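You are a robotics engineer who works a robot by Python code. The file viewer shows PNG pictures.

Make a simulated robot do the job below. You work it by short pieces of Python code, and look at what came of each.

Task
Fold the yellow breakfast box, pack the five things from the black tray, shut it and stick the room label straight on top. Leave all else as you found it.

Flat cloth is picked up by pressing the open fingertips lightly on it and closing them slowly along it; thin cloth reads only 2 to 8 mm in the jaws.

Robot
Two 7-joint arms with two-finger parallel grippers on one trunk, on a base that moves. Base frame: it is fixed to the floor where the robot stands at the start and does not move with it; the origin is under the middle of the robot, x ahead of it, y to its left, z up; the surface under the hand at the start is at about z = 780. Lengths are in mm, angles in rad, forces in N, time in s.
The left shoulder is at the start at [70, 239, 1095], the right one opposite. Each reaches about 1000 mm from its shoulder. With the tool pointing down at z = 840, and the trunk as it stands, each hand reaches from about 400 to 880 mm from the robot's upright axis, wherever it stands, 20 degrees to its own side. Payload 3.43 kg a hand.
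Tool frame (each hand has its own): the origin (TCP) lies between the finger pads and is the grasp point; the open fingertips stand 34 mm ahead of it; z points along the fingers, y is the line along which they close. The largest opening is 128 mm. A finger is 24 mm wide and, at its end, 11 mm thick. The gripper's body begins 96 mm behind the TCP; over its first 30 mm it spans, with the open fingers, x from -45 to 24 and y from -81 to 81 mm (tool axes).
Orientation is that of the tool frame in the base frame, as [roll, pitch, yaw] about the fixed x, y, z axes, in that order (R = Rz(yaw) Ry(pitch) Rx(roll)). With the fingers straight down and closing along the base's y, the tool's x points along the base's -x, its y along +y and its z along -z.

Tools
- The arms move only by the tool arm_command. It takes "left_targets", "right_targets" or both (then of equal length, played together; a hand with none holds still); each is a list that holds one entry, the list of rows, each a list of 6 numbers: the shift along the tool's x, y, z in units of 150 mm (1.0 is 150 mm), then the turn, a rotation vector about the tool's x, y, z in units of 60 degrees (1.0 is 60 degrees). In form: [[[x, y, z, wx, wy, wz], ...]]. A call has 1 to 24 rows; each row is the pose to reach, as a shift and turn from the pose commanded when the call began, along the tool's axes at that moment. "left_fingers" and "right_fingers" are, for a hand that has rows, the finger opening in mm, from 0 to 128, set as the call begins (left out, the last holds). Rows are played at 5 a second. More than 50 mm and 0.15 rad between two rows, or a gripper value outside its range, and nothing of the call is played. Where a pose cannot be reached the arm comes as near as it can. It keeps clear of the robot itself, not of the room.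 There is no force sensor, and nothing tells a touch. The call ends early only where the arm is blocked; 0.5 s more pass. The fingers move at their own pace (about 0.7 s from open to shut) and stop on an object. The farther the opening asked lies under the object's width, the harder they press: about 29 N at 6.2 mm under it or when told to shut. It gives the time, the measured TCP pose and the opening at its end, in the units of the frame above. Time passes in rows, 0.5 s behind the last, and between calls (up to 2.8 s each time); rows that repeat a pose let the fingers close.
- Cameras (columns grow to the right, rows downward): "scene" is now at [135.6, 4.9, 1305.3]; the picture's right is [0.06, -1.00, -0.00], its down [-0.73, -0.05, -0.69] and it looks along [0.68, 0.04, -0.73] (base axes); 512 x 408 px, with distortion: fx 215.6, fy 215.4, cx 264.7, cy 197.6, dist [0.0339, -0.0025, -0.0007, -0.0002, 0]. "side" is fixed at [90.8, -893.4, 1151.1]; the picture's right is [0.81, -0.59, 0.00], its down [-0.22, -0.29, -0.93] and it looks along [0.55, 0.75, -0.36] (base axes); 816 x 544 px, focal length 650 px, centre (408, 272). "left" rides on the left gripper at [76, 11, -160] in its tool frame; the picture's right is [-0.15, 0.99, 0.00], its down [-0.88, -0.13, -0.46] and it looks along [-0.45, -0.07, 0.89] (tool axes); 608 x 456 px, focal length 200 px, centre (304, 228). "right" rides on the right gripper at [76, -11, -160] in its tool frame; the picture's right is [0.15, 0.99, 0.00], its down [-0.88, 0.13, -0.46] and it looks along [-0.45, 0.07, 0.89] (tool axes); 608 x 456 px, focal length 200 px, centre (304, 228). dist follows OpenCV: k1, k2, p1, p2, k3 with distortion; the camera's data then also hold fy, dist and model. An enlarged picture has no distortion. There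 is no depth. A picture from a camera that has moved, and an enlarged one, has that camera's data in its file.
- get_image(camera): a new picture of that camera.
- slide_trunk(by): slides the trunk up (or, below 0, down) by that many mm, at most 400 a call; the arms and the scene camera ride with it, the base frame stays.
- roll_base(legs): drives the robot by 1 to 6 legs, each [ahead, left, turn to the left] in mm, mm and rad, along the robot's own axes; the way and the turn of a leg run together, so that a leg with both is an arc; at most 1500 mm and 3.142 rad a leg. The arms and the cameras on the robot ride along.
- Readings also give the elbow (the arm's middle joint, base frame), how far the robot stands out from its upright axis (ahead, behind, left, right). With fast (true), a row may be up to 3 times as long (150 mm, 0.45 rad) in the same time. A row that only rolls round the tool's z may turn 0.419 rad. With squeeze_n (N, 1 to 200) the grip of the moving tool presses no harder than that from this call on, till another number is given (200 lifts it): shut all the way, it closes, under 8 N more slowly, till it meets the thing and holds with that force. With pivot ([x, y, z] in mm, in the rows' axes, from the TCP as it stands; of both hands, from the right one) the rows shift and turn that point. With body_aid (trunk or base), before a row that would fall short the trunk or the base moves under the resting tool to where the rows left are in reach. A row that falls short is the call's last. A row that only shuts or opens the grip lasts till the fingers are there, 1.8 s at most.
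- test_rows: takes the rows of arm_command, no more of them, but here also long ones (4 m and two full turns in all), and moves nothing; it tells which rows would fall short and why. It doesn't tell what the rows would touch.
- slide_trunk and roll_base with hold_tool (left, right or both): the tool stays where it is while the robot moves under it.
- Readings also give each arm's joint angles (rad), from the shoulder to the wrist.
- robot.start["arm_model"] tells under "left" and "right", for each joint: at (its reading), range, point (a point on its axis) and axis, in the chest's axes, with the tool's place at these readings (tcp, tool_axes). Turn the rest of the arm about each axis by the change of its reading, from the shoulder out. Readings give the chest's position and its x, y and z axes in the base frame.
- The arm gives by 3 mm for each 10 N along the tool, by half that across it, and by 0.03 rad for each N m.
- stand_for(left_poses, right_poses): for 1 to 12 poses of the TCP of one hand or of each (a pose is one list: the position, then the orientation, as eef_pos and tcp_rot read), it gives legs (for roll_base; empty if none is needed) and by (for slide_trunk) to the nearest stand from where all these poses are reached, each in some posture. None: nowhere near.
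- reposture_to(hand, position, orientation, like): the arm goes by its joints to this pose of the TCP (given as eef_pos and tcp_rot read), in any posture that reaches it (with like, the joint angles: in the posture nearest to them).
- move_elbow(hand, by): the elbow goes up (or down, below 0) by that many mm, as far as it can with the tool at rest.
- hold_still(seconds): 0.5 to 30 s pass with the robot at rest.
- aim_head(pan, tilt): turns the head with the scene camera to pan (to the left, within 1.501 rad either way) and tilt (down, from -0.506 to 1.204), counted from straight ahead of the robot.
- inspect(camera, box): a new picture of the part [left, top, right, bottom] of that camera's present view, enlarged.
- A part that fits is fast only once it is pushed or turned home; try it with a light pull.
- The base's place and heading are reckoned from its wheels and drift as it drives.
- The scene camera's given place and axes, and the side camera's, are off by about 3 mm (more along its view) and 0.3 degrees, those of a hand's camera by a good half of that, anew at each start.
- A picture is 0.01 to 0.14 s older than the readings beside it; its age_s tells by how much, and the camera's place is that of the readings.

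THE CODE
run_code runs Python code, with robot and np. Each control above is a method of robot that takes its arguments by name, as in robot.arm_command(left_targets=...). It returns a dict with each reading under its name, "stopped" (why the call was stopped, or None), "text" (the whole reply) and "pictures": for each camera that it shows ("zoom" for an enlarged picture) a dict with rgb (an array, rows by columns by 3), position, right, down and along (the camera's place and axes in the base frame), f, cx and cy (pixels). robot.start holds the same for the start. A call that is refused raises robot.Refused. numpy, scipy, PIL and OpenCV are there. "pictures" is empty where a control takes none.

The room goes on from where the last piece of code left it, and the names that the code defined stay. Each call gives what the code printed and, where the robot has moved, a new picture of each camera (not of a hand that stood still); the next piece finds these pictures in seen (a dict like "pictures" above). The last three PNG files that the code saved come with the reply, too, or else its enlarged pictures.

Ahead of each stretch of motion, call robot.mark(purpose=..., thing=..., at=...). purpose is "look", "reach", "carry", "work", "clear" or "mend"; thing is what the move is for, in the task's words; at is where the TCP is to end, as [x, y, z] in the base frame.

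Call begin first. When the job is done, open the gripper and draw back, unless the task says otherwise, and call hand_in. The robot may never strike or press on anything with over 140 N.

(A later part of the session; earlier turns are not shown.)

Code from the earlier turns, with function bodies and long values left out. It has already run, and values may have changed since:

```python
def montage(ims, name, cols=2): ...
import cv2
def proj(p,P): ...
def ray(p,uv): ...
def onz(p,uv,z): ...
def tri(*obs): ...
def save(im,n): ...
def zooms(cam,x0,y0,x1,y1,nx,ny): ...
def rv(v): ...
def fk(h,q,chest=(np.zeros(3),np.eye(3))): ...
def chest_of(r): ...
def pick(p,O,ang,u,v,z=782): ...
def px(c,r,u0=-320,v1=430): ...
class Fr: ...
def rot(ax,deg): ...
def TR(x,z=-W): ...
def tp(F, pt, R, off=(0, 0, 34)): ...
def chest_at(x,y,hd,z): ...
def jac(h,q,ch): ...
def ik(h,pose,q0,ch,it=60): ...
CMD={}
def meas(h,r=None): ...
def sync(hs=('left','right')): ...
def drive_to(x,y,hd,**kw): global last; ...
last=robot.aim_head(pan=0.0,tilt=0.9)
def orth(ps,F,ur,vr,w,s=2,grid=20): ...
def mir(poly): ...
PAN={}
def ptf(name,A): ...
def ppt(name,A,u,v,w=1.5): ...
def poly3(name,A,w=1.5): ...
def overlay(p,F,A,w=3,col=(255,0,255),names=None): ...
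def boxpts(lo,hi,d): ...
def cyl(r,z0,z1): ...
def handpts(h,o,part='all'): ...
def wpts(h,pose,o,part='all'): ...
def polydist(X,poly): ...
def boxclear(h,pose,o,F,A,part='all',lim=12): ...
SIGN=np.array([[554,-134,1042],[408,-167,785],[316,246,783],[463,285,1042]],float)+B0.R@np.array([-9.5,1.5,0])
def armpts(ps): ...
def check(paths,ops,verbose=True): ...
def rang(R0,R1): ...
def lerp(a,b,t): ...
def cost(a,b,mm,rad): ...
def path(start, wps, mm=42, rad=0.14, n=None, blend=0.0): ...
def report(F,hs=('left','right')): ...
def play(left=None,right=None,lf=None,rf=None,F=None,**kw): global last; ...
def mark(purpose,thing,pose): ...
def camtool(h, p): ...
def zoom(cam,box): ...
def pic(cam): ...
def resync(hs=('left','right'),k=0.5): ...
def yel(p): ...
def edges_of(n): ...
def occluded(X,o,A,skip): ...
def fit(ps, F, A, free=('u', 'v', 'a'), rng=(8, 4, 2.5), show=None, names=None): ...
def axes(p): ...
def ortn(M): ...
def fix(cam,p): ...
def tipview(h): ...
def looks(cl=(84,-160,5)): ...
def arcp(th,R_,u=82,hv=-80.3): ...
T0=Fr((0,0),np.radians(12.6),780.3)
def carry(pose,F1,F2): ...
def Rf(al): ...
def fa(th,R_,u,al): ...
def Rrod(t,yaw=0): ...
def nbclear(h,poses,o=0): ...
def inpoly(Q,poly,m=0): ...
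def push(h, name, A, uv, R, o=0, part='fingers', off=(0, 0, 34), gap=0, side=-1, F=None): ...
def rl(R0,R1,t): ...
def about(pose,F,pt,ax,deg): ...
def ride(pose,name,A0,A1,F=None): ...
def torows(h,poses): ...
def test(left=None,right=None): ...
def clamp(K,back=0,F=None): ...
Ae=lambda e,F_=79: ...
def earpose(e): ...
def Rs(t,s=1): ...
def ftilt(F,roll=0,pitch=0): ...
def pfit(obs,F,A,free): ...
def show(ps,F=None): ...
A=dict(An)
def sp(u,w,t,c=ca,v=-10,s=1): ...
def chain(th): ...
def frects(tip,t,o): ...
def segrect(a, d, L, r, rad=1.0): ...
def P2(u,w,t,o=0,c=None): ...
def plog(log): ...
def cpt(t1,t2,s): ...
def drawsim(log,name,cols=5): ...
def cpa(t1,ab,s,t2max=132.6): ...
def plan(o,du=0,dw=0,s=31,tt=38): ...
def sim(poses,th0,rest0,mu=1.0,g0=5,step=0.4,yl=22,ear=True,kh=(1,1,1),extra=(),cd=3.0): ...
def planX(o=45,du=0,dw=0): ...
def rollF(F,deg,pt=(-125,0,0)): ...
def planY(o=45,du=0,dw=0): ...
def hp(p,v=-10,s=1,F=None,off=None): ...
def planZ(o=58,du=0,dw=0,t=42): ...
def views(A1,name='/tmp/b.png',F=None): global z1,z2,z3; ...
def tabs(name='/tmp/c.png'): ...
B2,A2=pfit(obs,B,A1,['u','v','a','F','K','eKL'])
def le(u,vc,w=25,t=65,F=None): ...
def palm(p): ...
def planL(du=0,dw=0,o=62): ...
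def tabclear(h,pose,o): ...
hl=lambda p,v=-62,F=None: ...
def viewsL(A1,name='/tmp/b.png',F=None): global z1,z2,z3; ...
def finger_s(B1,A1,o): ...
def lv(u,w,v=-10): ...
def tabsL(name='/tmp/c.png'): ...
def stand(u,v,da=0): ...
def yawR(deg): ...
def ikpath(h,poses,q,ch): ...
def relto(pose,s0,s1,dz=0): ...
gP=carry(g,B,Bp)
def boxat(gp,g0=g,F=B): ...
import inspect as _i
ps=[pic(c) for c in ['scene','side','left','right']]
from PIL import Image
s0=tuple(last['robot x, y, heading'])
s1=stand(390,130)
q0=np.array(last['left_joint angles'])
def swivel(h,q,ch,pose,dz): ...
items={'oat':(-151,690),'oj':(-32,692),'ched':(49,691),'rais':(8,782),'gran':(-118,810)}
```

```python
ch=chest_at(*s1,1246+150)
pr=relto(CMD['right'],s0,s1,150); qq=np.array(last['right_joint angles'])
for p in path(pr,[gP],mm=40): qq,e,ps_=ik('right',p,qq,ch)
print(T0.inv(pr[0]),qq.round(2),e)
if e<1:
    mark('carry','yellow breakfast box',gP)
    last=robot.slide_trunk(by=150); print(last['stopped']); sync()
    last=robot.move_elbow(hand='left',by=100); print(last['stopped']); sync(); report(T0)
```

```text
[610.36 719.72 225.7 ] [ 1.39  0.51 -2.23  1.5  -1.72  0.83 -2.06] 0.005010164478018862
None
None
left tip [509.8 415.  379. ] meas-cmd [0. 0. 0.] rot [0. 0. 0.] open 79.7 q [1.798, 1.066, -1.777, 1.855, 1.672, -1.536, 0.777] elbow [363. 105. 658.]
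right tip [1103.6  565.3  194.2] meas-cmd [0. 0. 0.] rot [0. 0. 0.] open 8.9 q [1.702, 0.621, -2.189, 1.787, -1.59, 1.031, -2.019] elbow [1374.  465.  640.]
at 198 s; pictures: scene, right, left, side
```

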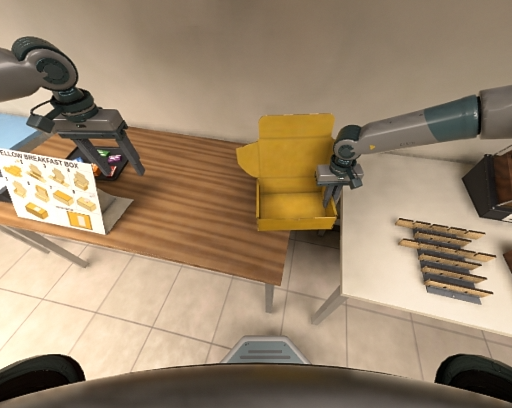

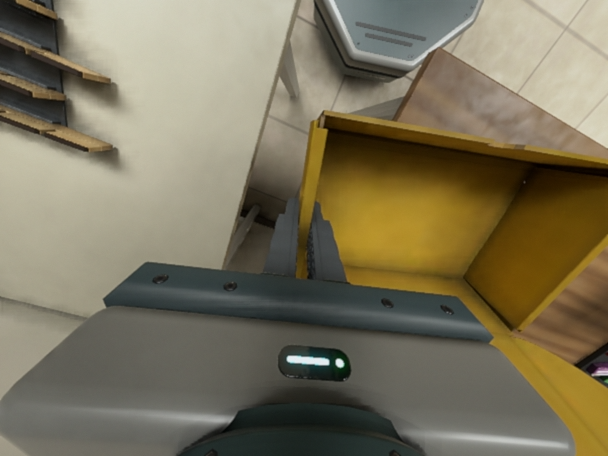

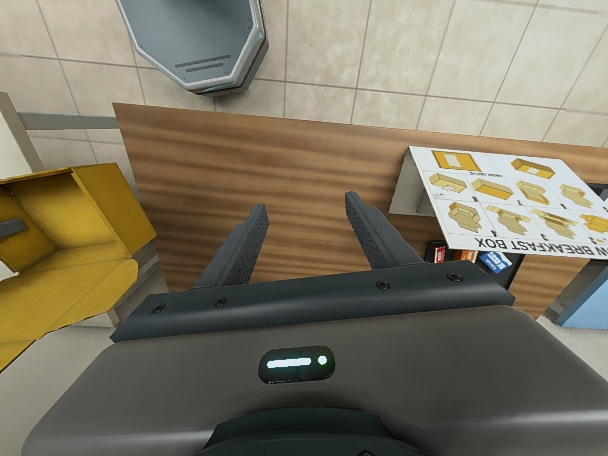

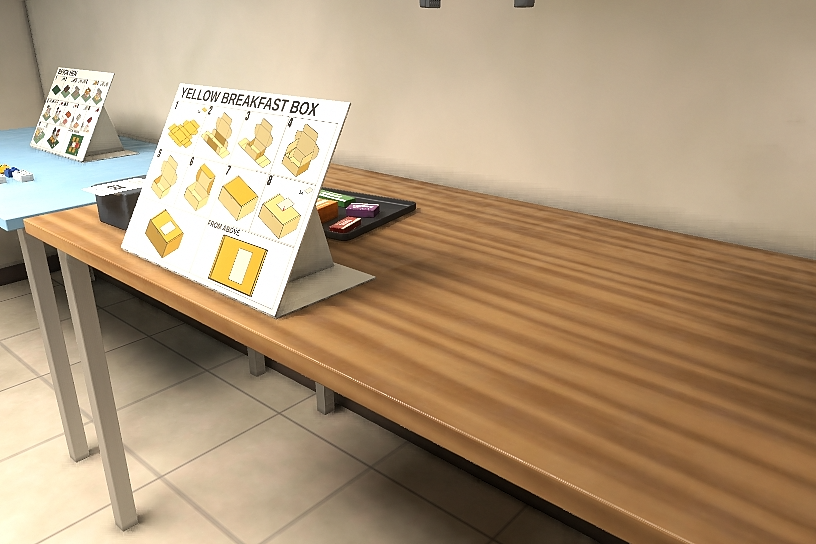

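```python
def drive_via(stands,**kw):
    global last
    x0,y0,h0=last['robot x, y, heading']; legs=[]
    for (x,y,hd) in stands:
        th=hd-h0; d=rv([0,0,-(h0+th/2)])@np.array([x-x0,y-y0,0])/np.sinc(th/2/np.pi)
        legs.append([float(d[0]),float(d[1]),float(th)]); x0,y0,h0=x,y,hd
    print(np.round(legs,2))
    last=robot.roll_base(legs=legs,**kw)
    print(last['stopped'],last['robot x, y, heading'],last['stands out']); sync()
mark('carry','yellow breakfast box',(gP[0]+np.array([0,0,165]),gP[1]))
drive_via([stand(760,-50,7),s1]); report(T0)
```

```text
[[ 51.23 249.42  -0.09]
 [202.38 358.54  -0.12]]
None [207.8, -364.1, 0.212] [643.0, 299.0, 678.0, 552.0]
left tip [ 22.9 695.2 379. ] meas-cmd [0. 0. 0.] rot [0. 0. 0.] open 79.7 q [1.798, 1.066, -1.775, 1.855, 1.672, -1.536, 0.777] elbow [-192.  428.  660.]
right tip [635.2 709.3 193.5] meas-cmd [0. 0. 0.] rot [0. 0. 0.] open 8.9 q [1.702, 0.621, -2.189, 1.789, -1.592, 1.031, -2.019] elbow [877. 551. 640.]
at 203 s; pictures: scene, right, left, side
```

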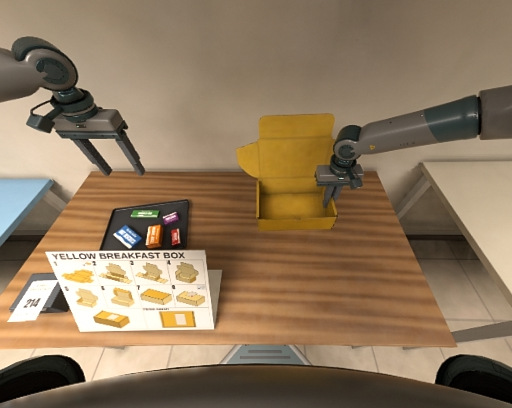

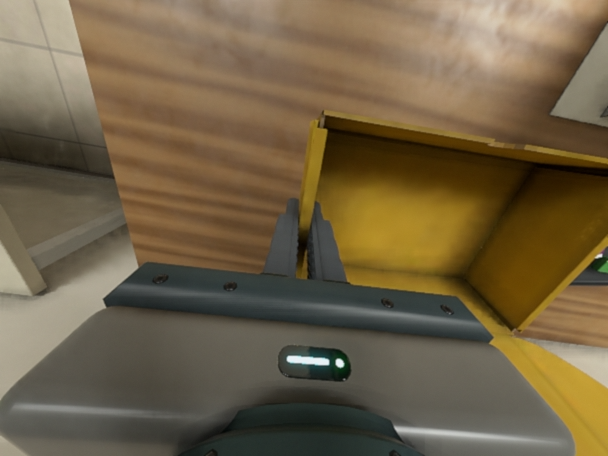

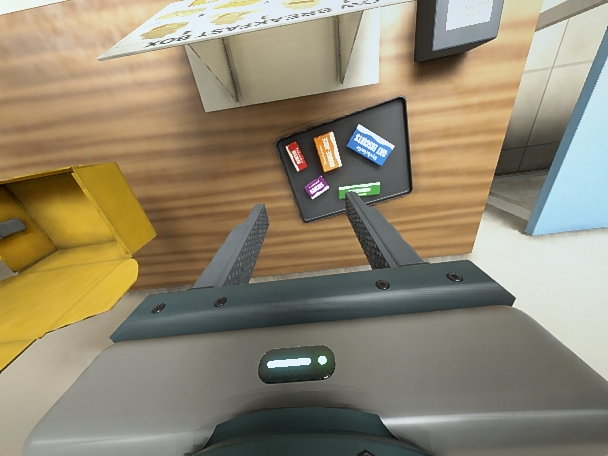

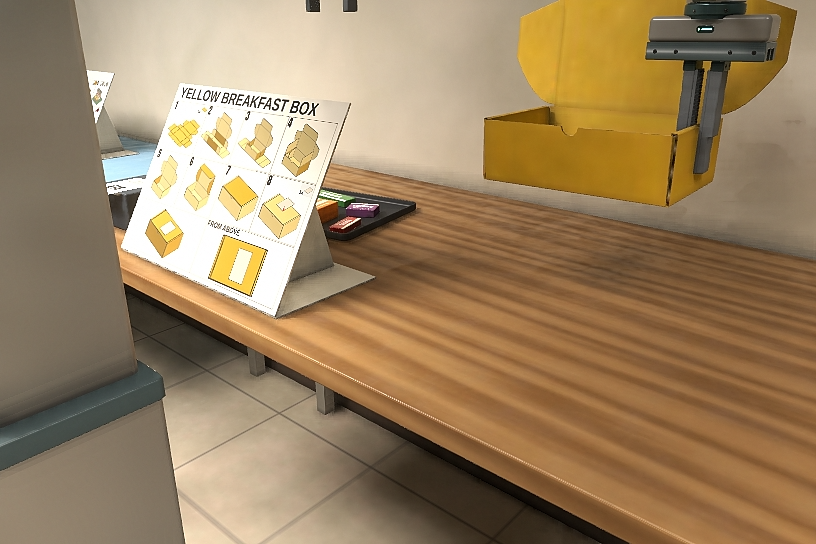

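```python
zs=zoom('scene',[95,185,205,273]); zl=zoom('left',[265,100,425,230]); zd=zoom('side',[305,170,435,256])
for n,z in (('zs',zs),('zl',zl),('zd',zd)):
    print(n,z['rgb'].shape,z['f']); Image.fromarray(z['rgb']).save(f'/tmp/{n}.png')
```

```text
zs (410, 512, 3) 1008.5
zl (456, 608, 3) 701.9
zd (544, 816, 3) 4077.5
at 203 s; pictures: zs.png, zl.png, zd.png
```

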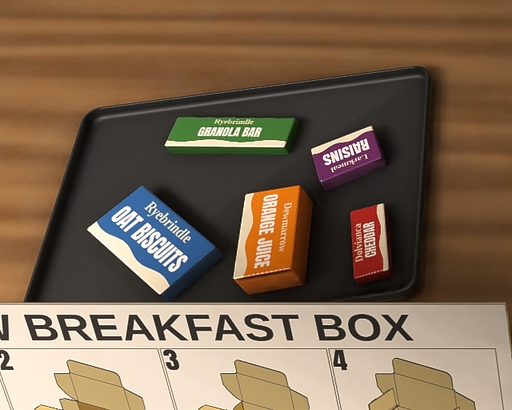

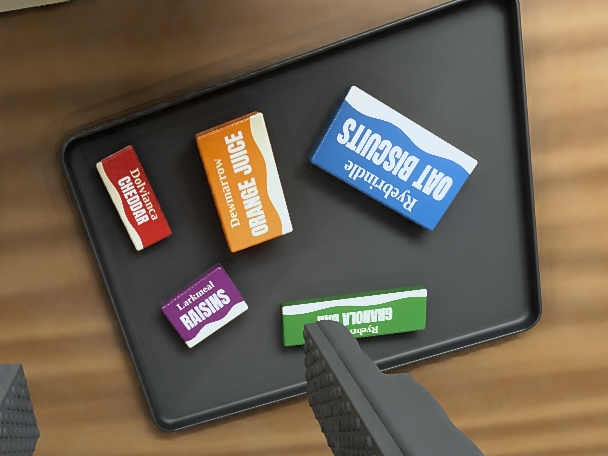

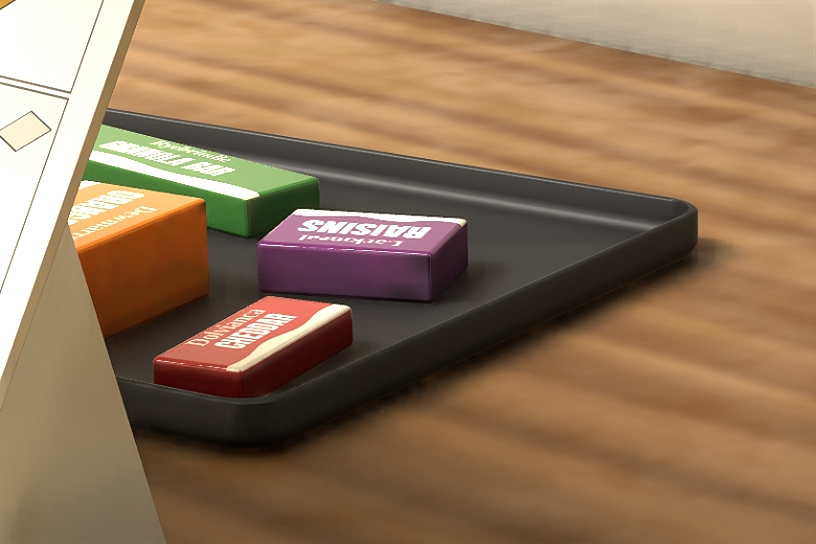

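```python
cor={'oat':[((142,185),(432,229)),((217,247),(310,160)),((163,294),(353,86)),((87,229),(478,161))],
'oj':[((246,194),(292,231)),((299,185),(231,252)),((293,269),(196,137)),((234,279),(262,112))],
'ched':[((351,210),(172,233)),((382,203),(138,251)),((389,269),(96,163)),((355,276),(131,146))],
'rais':[((311,149),(248,308)),((372,125),(190,348)),((384,157),(161,306)),((320,181),(221,267))],
'gran':[((177,117),(425,329)),((296,118),(284,346)),((285,141),(282,305)),((165,140),(427,289))]}
for k,c in cor.items():
    X=[tri((zs,a),(zl,b)) for a,b in c]
    P=np.array([T0.inv(x[0]) for x in X]); e=np.roll(P,-1,0)-P
    print(k,P.mean(0).round(1),'len',np.linalg.norm(e[:,:2],axis=1).round(1),'ang',np.degrees(np.arctan2(e[:,1],e[:,0])).round(1),'w',P[:,2].round(1),[x[1][0] for x in X])
print(T0.O)
# heights from the side camera (vertical edges)
for k,(a,b) in {'rais':((431,253),(430,302)),'oj':((206,200),(209,294)),'ched':((351,306),(353,345)),'gran':((246,200),(247,237))}.items():
    Pb=onz(zd,b,784); o,d=ray(zd,a); t=((Pb-o)[:2]@d[:2])/(d[:2]@d[:2]); print(k,T0.inv(Pb).round(1),(o+t*d-Pb).round(1))
# tray rim
for a,b in [((92,110),(538,322)),((428,68),(160,430))]: print(T0.inv(tri((zs,a),(zl,b))[0]))
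```

```text
oat [-150.9  690.1   16.1] len [109.4  54.6 110.1  55.1] ang [ -35.4 -127.4  144.8   51.9] w [18.3 16.8 14.3 15. ] [0.1, 0.3, 0.8, 0.0]
oj [-39.7 687.4  33.2] len [47.4 82.9 48.3 84.1] ang [   8.8  -79.  -169.8  100.4] w [32.9 36.2 32.  31.5] [0.6, 0.9, 0.2, 0.2]
ched [ 42.6 687.1  16.7] len [28.4 69.5 28.4 68.7] ang [  16.5  -72.8 -165.1  107.2] w [16.5 16.8 16.  17.4] [0.7, 0.8, 0.5, 0.7]
rais [  0.9 776.7  19. ] len [57.2 41.6 57.5 39.7] ang [  27.1  -62.9 -154.9  116.7] w [18.9 19.7 18.7 18.7] [0.8, 0.3, 1.0, 0.3]
gran [-117.1  803.9   19.8] len [116.4  35.7 115.1  34.5] ang [ -1.9 -87.  177.5  95.5] w [14.1 15.9 26.1 23. ] [1.1, 0.5, 2.1, 1.1]
[  0.    0.  780.3]
rais [ 31.9 773.8   3.7] [ 0.5 -0.3 15.9]
oj [-26.7 734.2   3.7] [ 0.2 -0.1 30.5]
ched [ 45.9 725.8   3.7] [-0.2  0.1 12.3]
gran [-65.6 787.8   3.7] [ 0.1 -0.1 12.6]
[-270.16  836.38    6.6 ]
[ 53.76 880.48  14.3 ]
at 203 s; pictures: none, as the robot has not moved
```

```python
IT={'oat':dict(c=(-150.9,690.1),a=143.7,L=110,Wd=55,top=17),'oj':dict(c=(-39.7,687.4),a=100.3,L=83.5,Wd=48,top=34),
'ched':dict(c=(42.6,687.1),a=107,L=69,Wd=28.4,top=16.3),'rais':dict(c=(0.9,776.7),a=26.5,L=57.3,Wd=40.5,top=19.3)}
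for p,i in ((zs,0),(zl,1)):
    P=np.array([T0.inv(onz(p,c[i],780.3+16.3)) for c in cor['gran']]); e=np.roll(P,-1,0)-P
    print(P.mean(0).round(1),np.linalg.norm(e,axis=1).round(1),np.degrees(np.arctan2(e[:,1],e[:,0])).round(1))
IT['gran']=dict(c=(-117,806),a=178,L=116,Wd=35,top=16.3)
def itpose(k,w,along=0,yaw=None):
    it=IT[k]; y=it['a']-90 if yaw is None else yaw
    d=np.array([np.cos(np.radians(y+90)),np.sin(np.radians(y+90))])
    c=np.array(it['c'])+along*d
    return tp(T0,(c[0],c[1],w),yawR(y))
print(itpose('oj',90)[1].round(2),CMD['left'][1].round(2))
pr=path(CMD['right'],[((gP[0]+np.array([0,0,25]),gP[1]),35),(gP,10)],blend=0.5)
pl=path(CMD['left'],[itpose('oj',100)],n=len(pr)); pr=path(CMD['right'],[((gP[0]+np.array([0,0,25]),gP[1]),35),(gP,10)],blend=0.5,n=len(pl))
print(len(pl),len(pr)); test(pl,pr)
```

```text
[-119.   806.6   16.3] [115.5  26.7 114.5  26.7] [ -1.1 -95.9 178.9  86.3]
[-118.   804.7   16.3] [115.3  34.7 115.5  33.2] [ -1.8 -91.8 177.4  87.9]
[[-0.92 -0.39  0.  ]
 [-0.39  0.92  0.  ]
 [ 0.    0.   -1.  ]] [[-0.98 -0.21 -0.01]
 [-0.21  0.98  0.  ]
 [ 0.    0.   -1.  ]]
7 7
every row is in reach
at 203 s; pictures: scene, side
```

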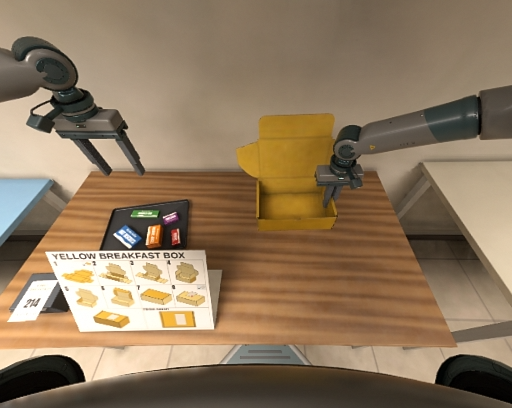

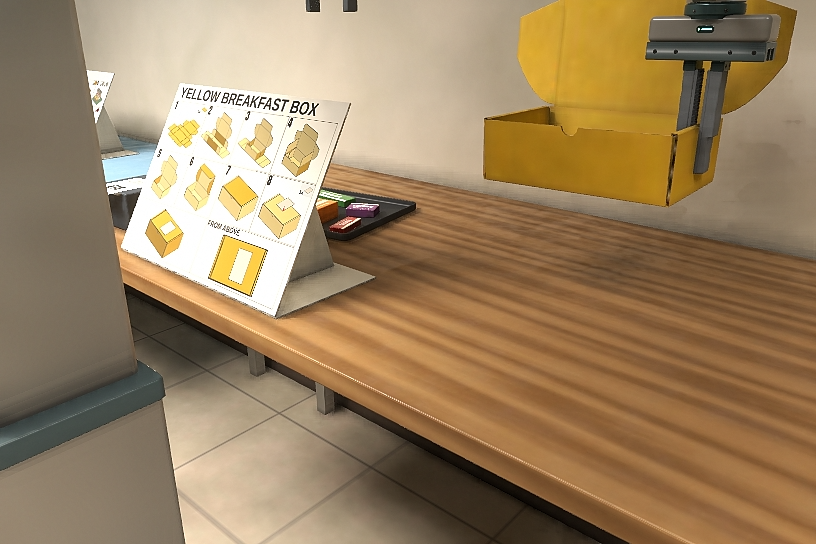

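```python
pr=path(CMD['right'],[((gP[0]+np.array([0,0,25]),gP[1]),30),(gP,8)],blend=0.5,n=9)
pl=path(CMD['left'],[itpose('oj',100)],n=len(pr))
check({'left':pl,'right':pr},{})
mark('carry','yellow breakfast box',gP)
play(pl,pr,lf=66,F=T0)
```

```text
check 9 rows {'hh': 473.7, 'arm': 481.7, 'sign': 66.4, 'ik': 0.1} {'left': array([ 1.35,  1.03, -1.93,  1.59,  1.42, -1.03,  0.81]), 'right': array([ 1.39,  0.46, -2.21,  1.46, -1.68,  0.84, -2.08])}
t 205.4 ["left joints allow a turn about the tool's z of: [3.84, -2.094]", "right joints allow a turn about the tool's z of: [5.236, -0.873]"]
left tip [-43.  687.1  97.4] meas-cmd [-3.4 -0.4 -2.6] rot [ 0.1 -0.1 -0. ] open 65.9 q [1.353, 1.045, -1.934, 1.613, 1.414, -1.023, 0.822] elbow [-187.  431.  552.]
right tip [609.  720.8  29.7] meas-cmd [-1.5  1.1  2. ] rot [ 0.  -0.1  0.1] open 8.9 q [1.374, 0.483, -2.159, 1.482, -1.728, 0.883, -2.068] elbow [824. 568. 520.]
at 205 s; pictures: scene, right, left, side
```

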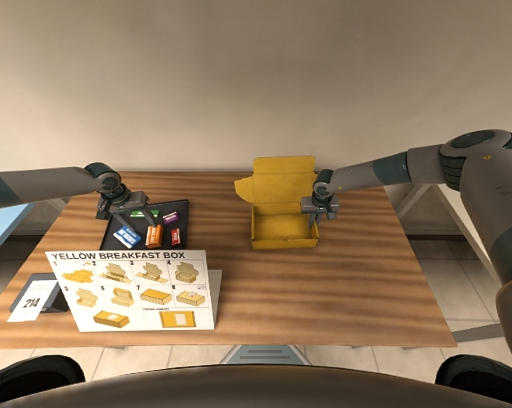

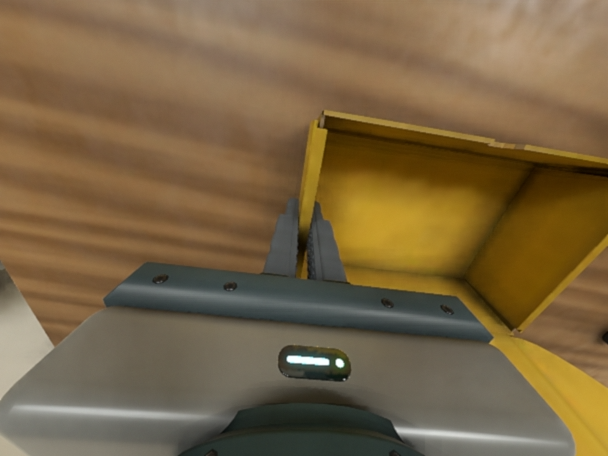

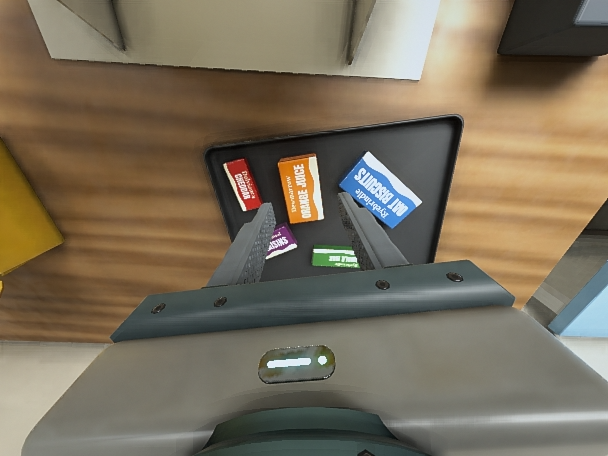

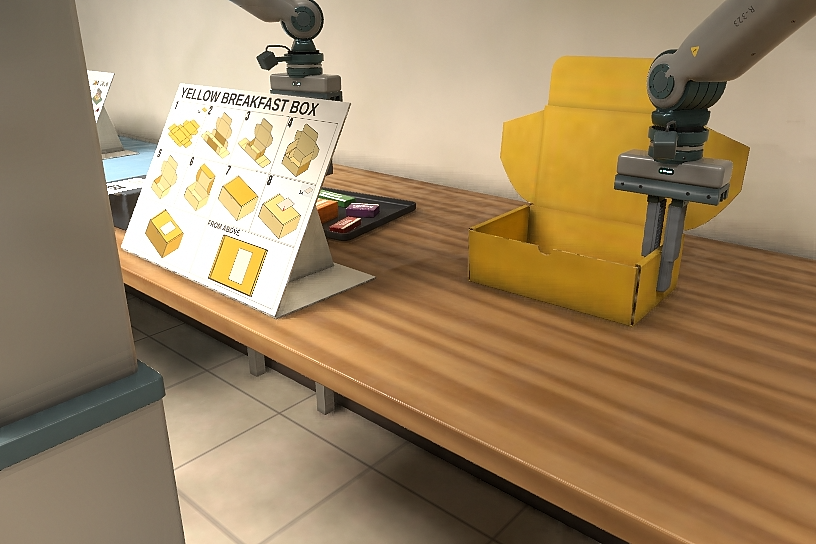

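```python
zl2=zoom('left',[210,135,430,300]); p=pic('left')
def itcorn(k,w=None):
    it=IT[k]; a=np.radians(it['a']); d=np.array([np.cos(a),np.sin(a)]); n=np.array([-d[1],d[0]])
    return np.array([T0.p(*(np.array(it['c'])+sx*d*it['L']/2+sy*n*it['Wd']/2),it['top'] if w is None else w) for sx,sy in ((1,1),(1,-1),(-1,-1),(-1,1))])
def itshow(p,name,ks=None,sc=2):
    im=cv2.resize(p['rgb'],None,fx=sc,fy=sc,interpolation=cv2.INTER_CUBIC)
    for k in ks or IT:
        cv2.polylines(im,[(proj(p,itcorn(k))*sc*16).astype(np.int32)],True,(0,255,255),1,cv2.LINE_AA,4)
    Image.fromarray(im).save(f'/tmp/{name}.png')
itshow(zl2,'it'); print(T0.inv(zl2['position']))
print(last['chest position'])
```

```text
[-38.7  610.08 291.28]
[215.5, -366.0, 1392.7]
at 205 s; pictures: it.png
```

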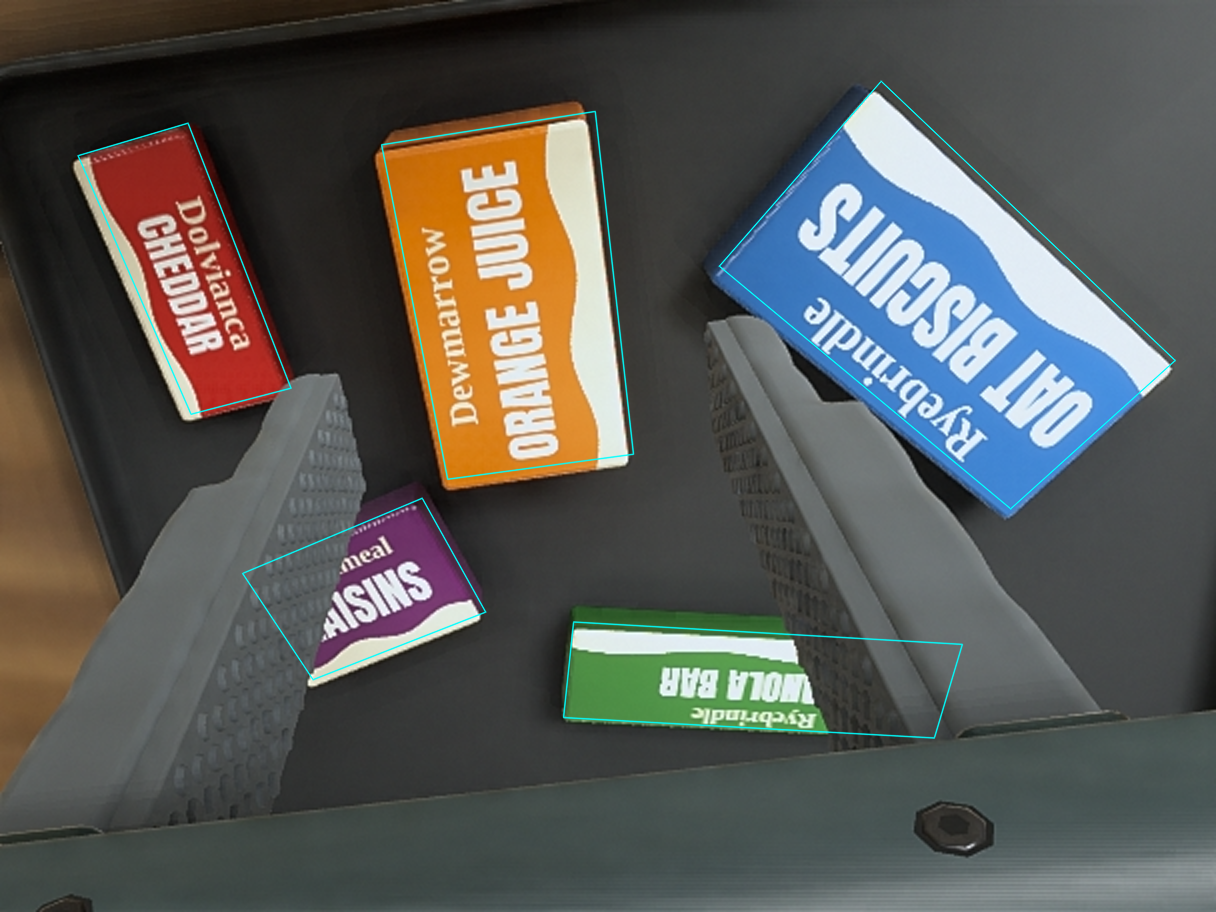

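```python
for k in IT: IT[k]['c']=(IT[k]['c'][0]+0.8,IT[k]['c'][1]+1.0)
IT['gran'].update(c=(-117,805.5),Wd=33)
B=boxat(meas('right')); B.O[2]=780.3; print(T0.inv(B.O),np.degrees(B.ang-T0.ang))
r0=CMD['right']
park=tp(B,(330,95,270),yawR(-90))
pr=[r0]*1+path(r0,[((r0[0]+np.array([0,0,95]),r0[1]),32),(tp(B,(200,10,190),yawR(-25)),45),park],mm=45,rad=0.148,blend=1)
pl=path(CMD['left'],[(itpose('oj',45),20),(itpose('oj',13),10)],blend=0.5)
print(len(pr),len(pl))
check({'left':pl,'right':pr},{'right':26})
print([boxclear('right',p,26,B,A) for p in pr[3:]])
```

```text
[488.65 720.82   0.  ] 12.961877420976066
15 6
check 15 rows {'hh': 485.3, 'arm': 520.2, 'sign': 63.6, 'ik': 0.0} {'left': array([ 1.21,  0.93, -1.95,  1.42,  1.41, -0.88,  0.78]), 'right': array([ 1.73,  0.77, -2.09,  1.3 , -1.34,  1.22, -1.13])}
[{}, {}, {}, {}, {}, {}, {}, {}, {}, {}, {}, {}]
at 205 s; pictures: none, as the robot has not moved
```

```python
pl=path(CMD['left'],[(itpose('oj',45),20),(itpose('oj',13),10)],blend=0.5,n=len(pr))
mark('reach','orange juice',pl[-1])
if play(pl,pr,rf=26,F=T0):
    play([CMD['left']],lf=30,F=T0,squeeze_n=15)
```

```text
t 209.7 ["left joints allow a turn about the tool's z of: [3.665, -2.269]", "right joints allow a turn about the tool's z of: [4.189, -1.745]"]
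left tip [-38.7 687.7  13.2] meas-cmd [ 0.3 -0.8  0.2] rot [ 0.2  0.1 -0. ] open 65.9 q [1.201, 0.937, -1.946, 1.433, 1.398, -0.876, 0.792] elbow [-158.  456.  504.]
right tip [817.7 815.  270.5] meas-cmd [-0.2 -1.5 -0. ] rot [-0.1  0.1 -0. ] open 25.8 q [1.717, 0.791, -2.049, 1.323, -1.37, 1.236, -1.11] elbow [935. 507. 649.]
t 211.2 ["left joints allow a turn about the tool's z of: [3.665, -2.269]"]
left tip [-38.6 687.6  13.5] meas-cmd [ 0.3 -0.8  0.5] rot [ 0.  -0.1 -0. ] open 47.7 q [1.201, 0.937, -1.944, 1.429, 1.403, -0.88, 0.787] elbow [-158.  456.  504.]
at 211 s; pictures: scene, right, left, side
```

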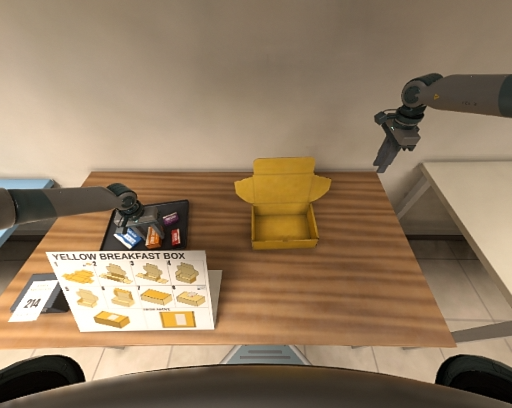

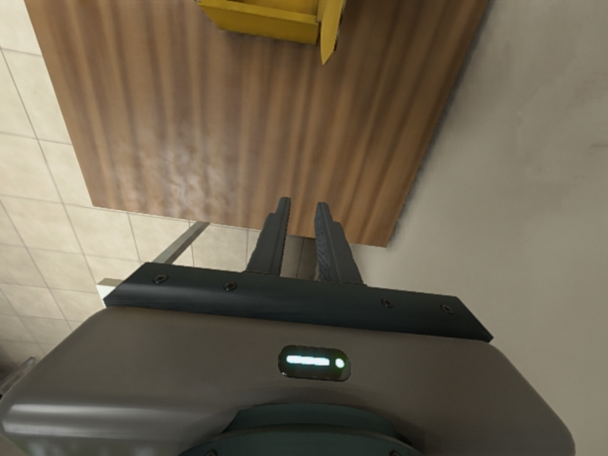

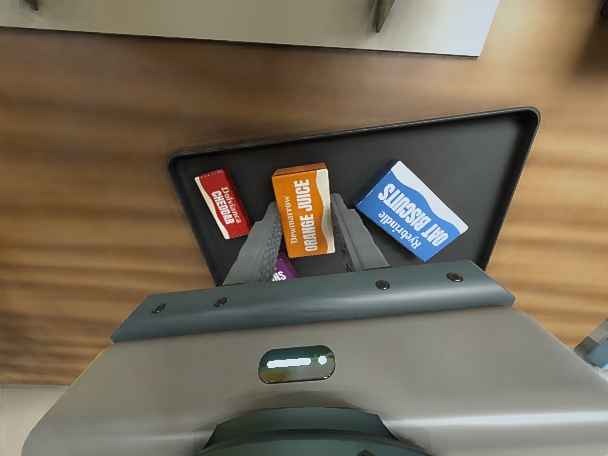

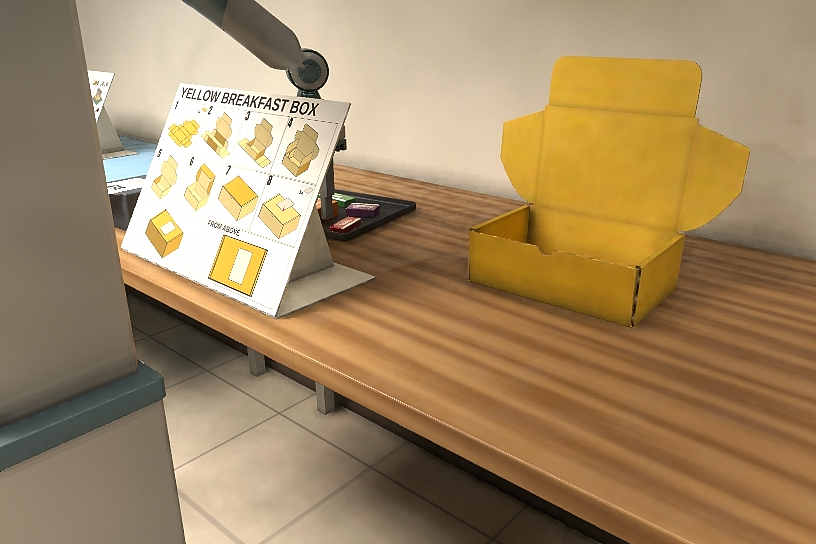

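```python
zb=zoom('scene',[220,148,346,258]); zb2=zoom('side',[440,45,790,335])
B2,A2=fit([zb],B,A,free=('u','v','a','lid'),rng=(6,3,2),show='fitb')
print(T0.inv(B2.O),np.degrees(B2.ang-T0.ang))
Bs,As=fit([zb2],B,A,free=('u','v','a','lid','F'),rng=(16,8,3,2),show='fitb2')
print(T0.inv(Bs.O),np.degrees(Bs.ang-T0.ang))
```

```text
fit {'u': np.float64(-3.68), 'v': np.float64(-1.8), 'a': np.float64(-10.32), 'lid': np.float64(-0.6)} n 67 med 0.39 {'lid': np.float64(-2.1)}
Traceback (most recent call last):
  File "code160", line 2, in <module>
    B2,A2=fit([zb],B,A,free=('u','v','a','lid'),rng=(6,3,2),show='fitb')
          ~~~^^^^^^^^^^^^^^^^^^^^^^^^^^^^^^^^^^^^^^^^^^^^^^^^^^^^^^^^^^^
  File "code18", line 79, in fit
    montage(ims,show)
    ~~~~~~~^^^^^^^^^^
  File "code2", line 12, in montage
    Image.fromarray(M).save(name)
    ~~~~~~~~~~~~~~~~~~~~~~~^^^^^^
ValueError: unknown file extension:
at 211 s; pictures: 1012_zoom.png, 1013_zoom.png
```

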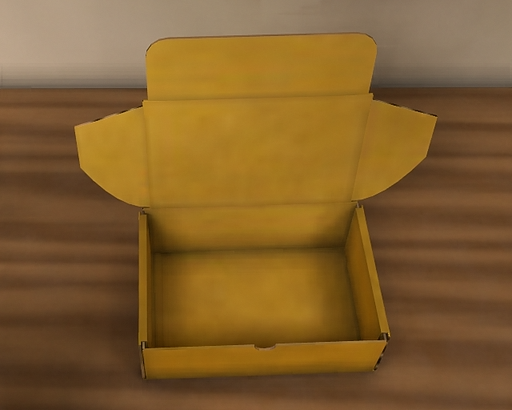

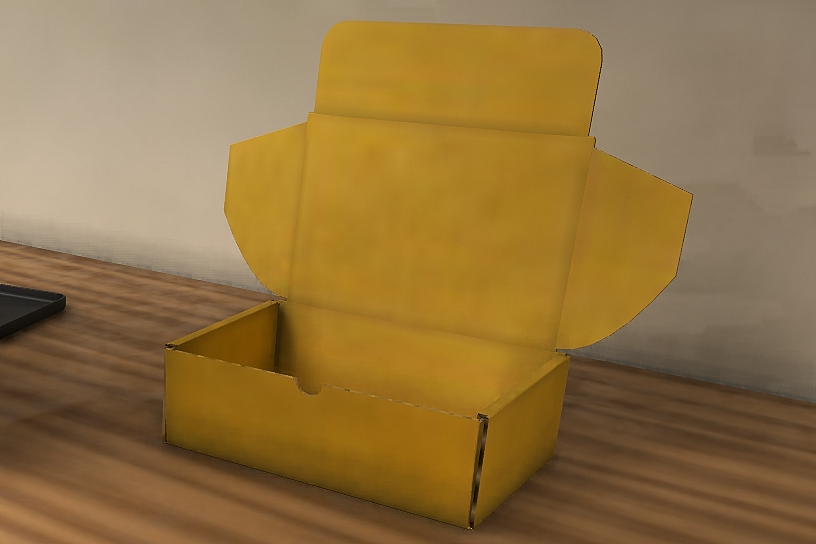

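```python
print({k:(PAN[k] if k in('lid','tuck','wR','F','K') else '') for k in PAN})
montage([overlay(zb,B,A),overlay(zb2,B,A)],'/tmp/fitb.png')
```

```text
{'floor': '', 'F': ('floor', (0, -82), (-1, 0), [(-123, -82), (123, -82), (123, -162), (-123, -162)]), 'K': ('floor', (0, 82), (1, 0), [(-123, 82), (123, 82), (123, 163), (-123, 163)]), 'lid': ('K', (0, 163), (1, 0), [(-115, 163), (115, 163), (115, 323), (-115, 323)]), 'tuck': ('lid', (0, 323), (1, 0), [(-110, 323), (110, 323), (110, 380), (104, 393), (91, 398), (-91, 398), (-104, 393), (-110, 380)]), 'eFR': '', 'eKR': '', 'wR': ('lid', (115, 0), (0, -1), [(115, 165), (130, 168.5), (146, 178), (162, 194), (175, 212), (187, 233), (187, 290), (115, 316)]), 'oR': '', 'sR': '', 'iR': '', 'eFL': '', 'eKL': '', 'wL': '', 'oL': '', 'sL': '', 'iL': ''}
at 211 s; pictures: fitb.png
```

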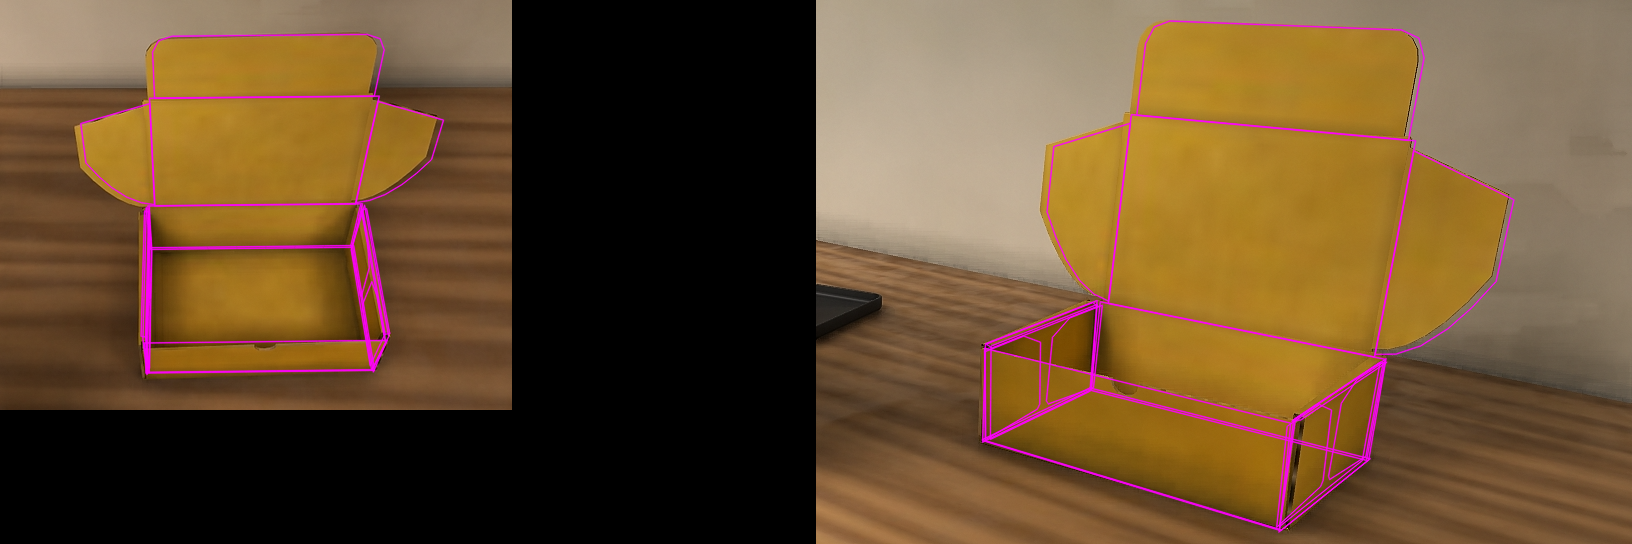

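```python
B=B.shift(-3,-2,0)
def up(p,d): return (p[0]+np.array([0,0,d]),p[1])
l0=CMD['left']; hov=tp(B,(62,0,112),yawR(0))
mid=lerp(up(l0,125),up(hov,25),0.25); mid2=lerp(up(l0,125),up(hov,25),0.85)
pl=path(l0,[(up(l0,45),25),mid,mid2,hov],mm=45,blend=1)
check({'left':pl},{}); print([ (T0.inv(p[0])-[0,0,34]).round().tolist() for p in pl]); print([boxclear('left',p,48,B,A) for p in pl])
mark('carry','orange juice',tp(B,(62,0,13),yawR(0)))
play(pl,F=B)
```

```text
check 16 rows {'hh': 128.7, 'arm': 136.0, 'sign': 64.5, 'ik': 0.0} {'left': array([ 1.29, -0.13, -1.81,  1.04,  1.42, -1.26,  1.46]), 'right': array([ 1.71,  0.78, -2.05,  1.29, -1.36,  1.24, -1.13])}
[[-37.0, 689.0, 37.0], [-24.0, 690.0, 60.0], [4.0, 692.0, 81.0], [42.0, 694.0, 102.0], [80.0, 697.0, 121.0], [120.0, 700.0, 133.0], [162.0, 704.0, 138.0], [205.0, 707.0, 138.0], [248.0, 710.0, 138.0], [291.0, 713.0, 137.0], [334.0, 717.0, 137.0], [377.0, 720.0, 137.0], [420.0, 723.0, 137.0], [463.0, 726.0, 132.0], [505.0, 730.0, 124.0], [546.0, 733.0, 112.0]]
[{}, {}, {}, {}, {}, {}, {}, {}, {}, {}, {}, {}, {}, {}, {}, {}]
t 215.4 ["left joints allow a turn about the tool's z of: [4.363, -1.571]"]
left tip [ 60.5  -0.2 112.6] meas-cmd [-1.5 -0.3  0.6] rot [ 0.2  0.1 -0. ] open 30.2 q [1.304, -0.106, -1.815, 1.098, 1.417, -1.262, 1.499] elbow [-256.  -63.  494.]
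at 215 s; pictures: scene, left, side
```

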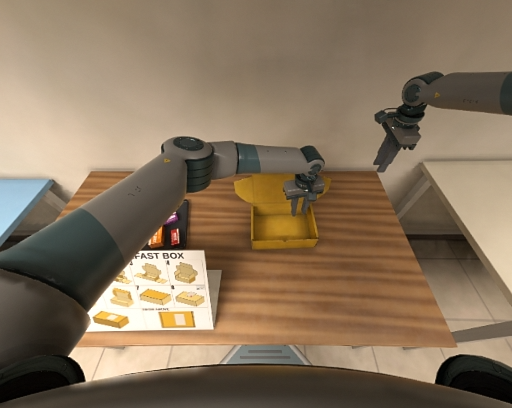

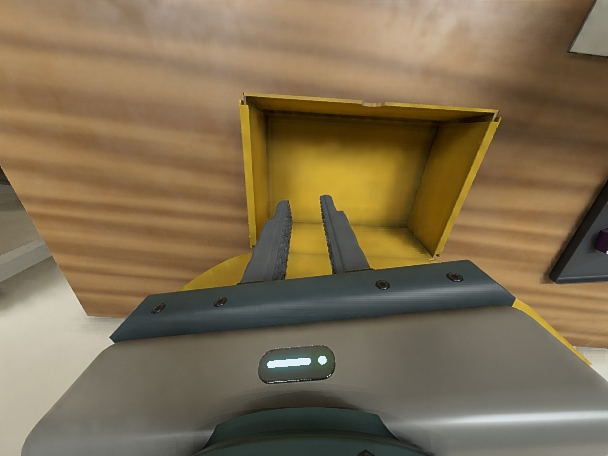

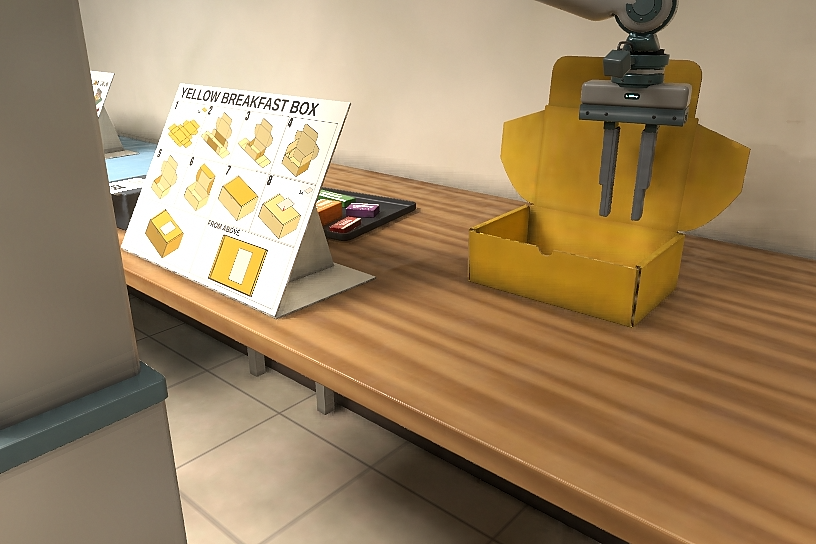

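```python
pl_box=pic('left')
zs=zoom('scene',[115,190,205,262]); zd=zoom('side',[305,170,435,256]); itshow(zs,'it')
Image.fromarray(zd['rgb']).save('/tmp/zd.png')
zlb=zoom('left',[220,70,520,295]); montage([overlay(zlb,B,A)],'/tmp/fitb.png')
print(last['text'])
```

```text
time_s: 215.4
left_eef_pos: [833.3, -371.9, 926.9]
left_tcp_rot: [3.14, 0.003, -2.696]
left_opening: 30.2
left_joint angles: [1.304, -0.106, -1.815, 1.098, 1.417, -1.262, 1.499]
left_elbow: [640.5, -113.4, 1274.1]
right_eef_pos: [973.4, -621.4, 1085.1]
right_tcp_rot: [-3.14, -0.002, 1.793]
right_opening: 25.8
right_joint angles: [1.737, 0.785, -2.073, 1.328, -1.356, 1.227, -1.11]
right_elbow: [700.8, -796.6, 1429.3]
left joints allow a turn about the tool's z of: [4.363, -1.571]
trunk travel left (down, up): [-874.0, 66.0]
robot x, y, heading: [207.7, -364.1, 0.212]
stands out: [762.0, 299.0, 303.0, 608.0]
chest position: [215.9, -369.0, 1392.7]
chest axes: [[0.9781, 0.208, -0.0048], [-0.208, 0.9781, 0.0019], [0.0051, -0.0009, 1.0]]
head pan, tilt: [0.002, 0.899]
at 215 s; pictures: it.png, zd.png, fitb.png
```

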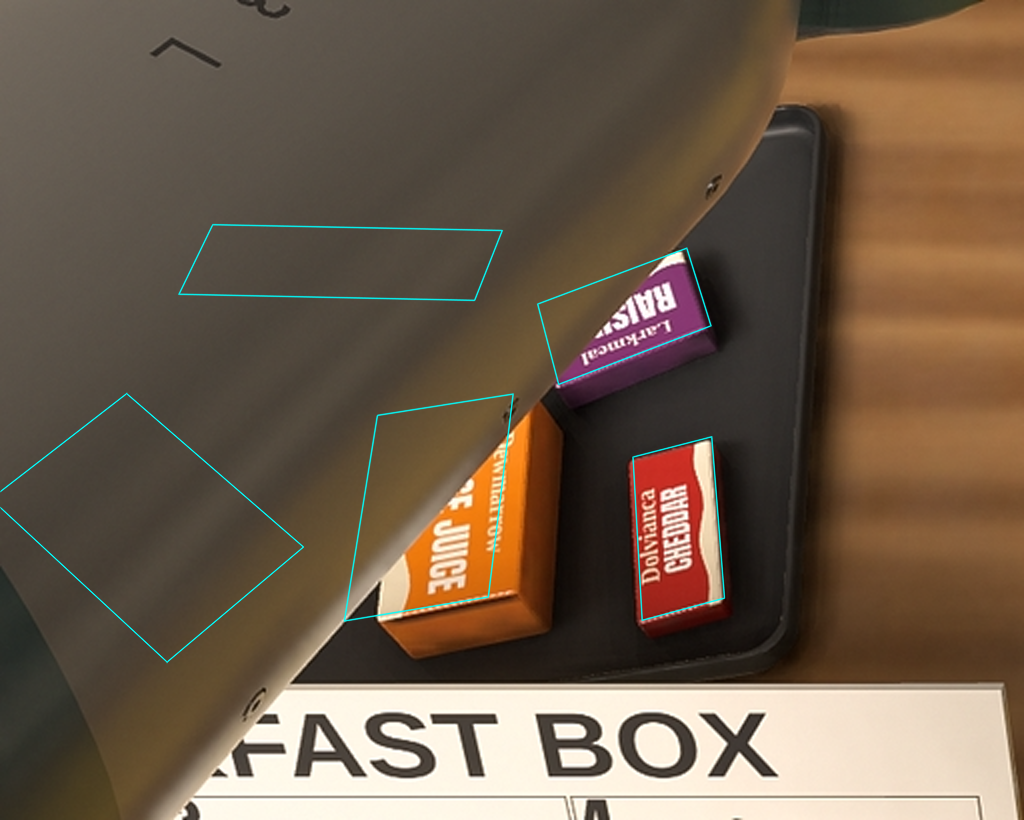

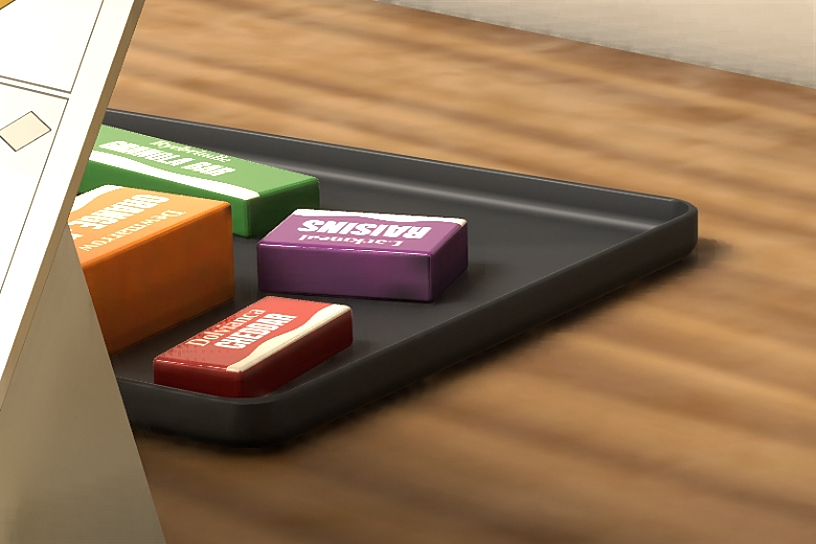

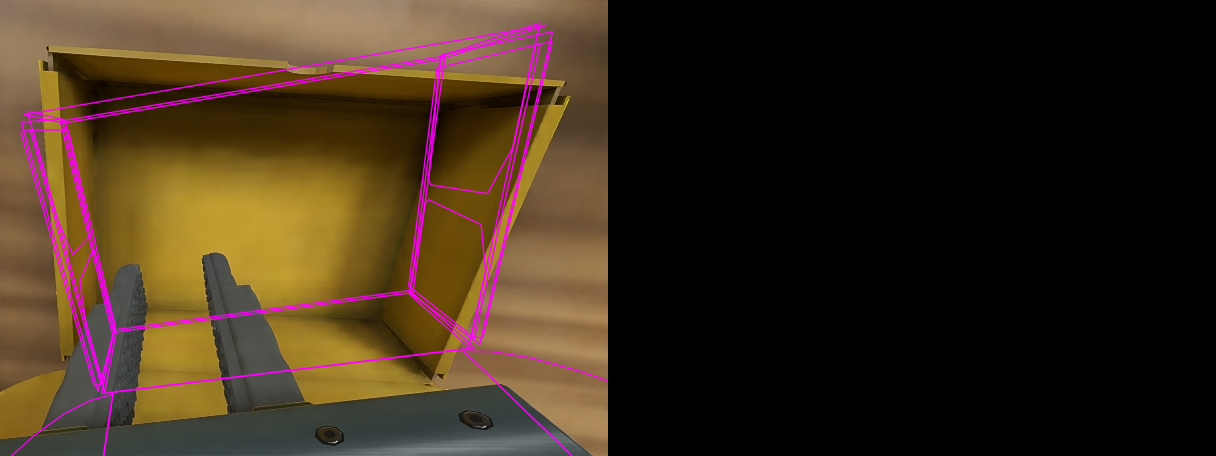

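```python
zf=zoom('side',[560,110,730,223]); Image.fromarray(zf['rgb']).save('/tmp/zf.png')
B=Fr(B.O[:2],T0.ang+np.radians(0.3),780.3)
montage([overlay(zlb,B,A),overlay(zb,B,A)],'/tmp/fitb.png')
zf2=zoom('left',[230,180,390,300]); Image.fromarray(zf2['rgb']).save('/tmp/zf2.png')
print(robot.start['text'][:1500]); print([k for k in robot.start])
```

```text
time_s: 0.0
left_eef_pos: [651.5, 234.9, 1004.7]
left_tcp_rot: [3.14, -0.003, -3.14]
left_opening: 128.3
left_joint angles: [1.548, 0.609, -1.114, 1.55, 1.538, -2.012, 0.929]
left_elbow: [438.7, 459.0, 1099.5]
right_eef_pos: [467.0, -234.8, 1035.0]
right_tcp_rot: [-3.14, -0.002, 3.141]
right_opening: 128.4
right_joint angles: [1.6, 0.799, -1.045, 2.145, -1.237, 2.009, -1.714]
right_elbow: [388.1, -525.1, 1123.0]
trunk travel left (down, up): [-575.0, 365.0]
robot x, y, heading: [-3.4, -1.5, -0.002]
stands out: [709.0, 299.0, 546.0, 609.0]
chest position: [5.3, 0.7, 1093.8]
chest axes: [[1.0, 0.0, -0.0043], [0.0, 1.0, 0.0002], [0.0043, -0.0002, 1.0]]
head pan, tilt: [0.063, 0.81]
['stopped', 'text', 'time_s', 'left_eef_pos', 'left_tcp_rot', 'left_opening', 'left_joint angles', 'left_elbow', 'right_eef_pos', 'right_tcp_rot', 'right_opening', 'right_joint angles', 'right_elbow', 'trunk travel left (down, up)', 'robot x, y, heading', 'stands out', 'chest position', 'chest axes', 'head pan, tilt', 'pictures', 'arm_model']
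at 215 s; pictures: zf.png, fitb.png, zf2.png
```

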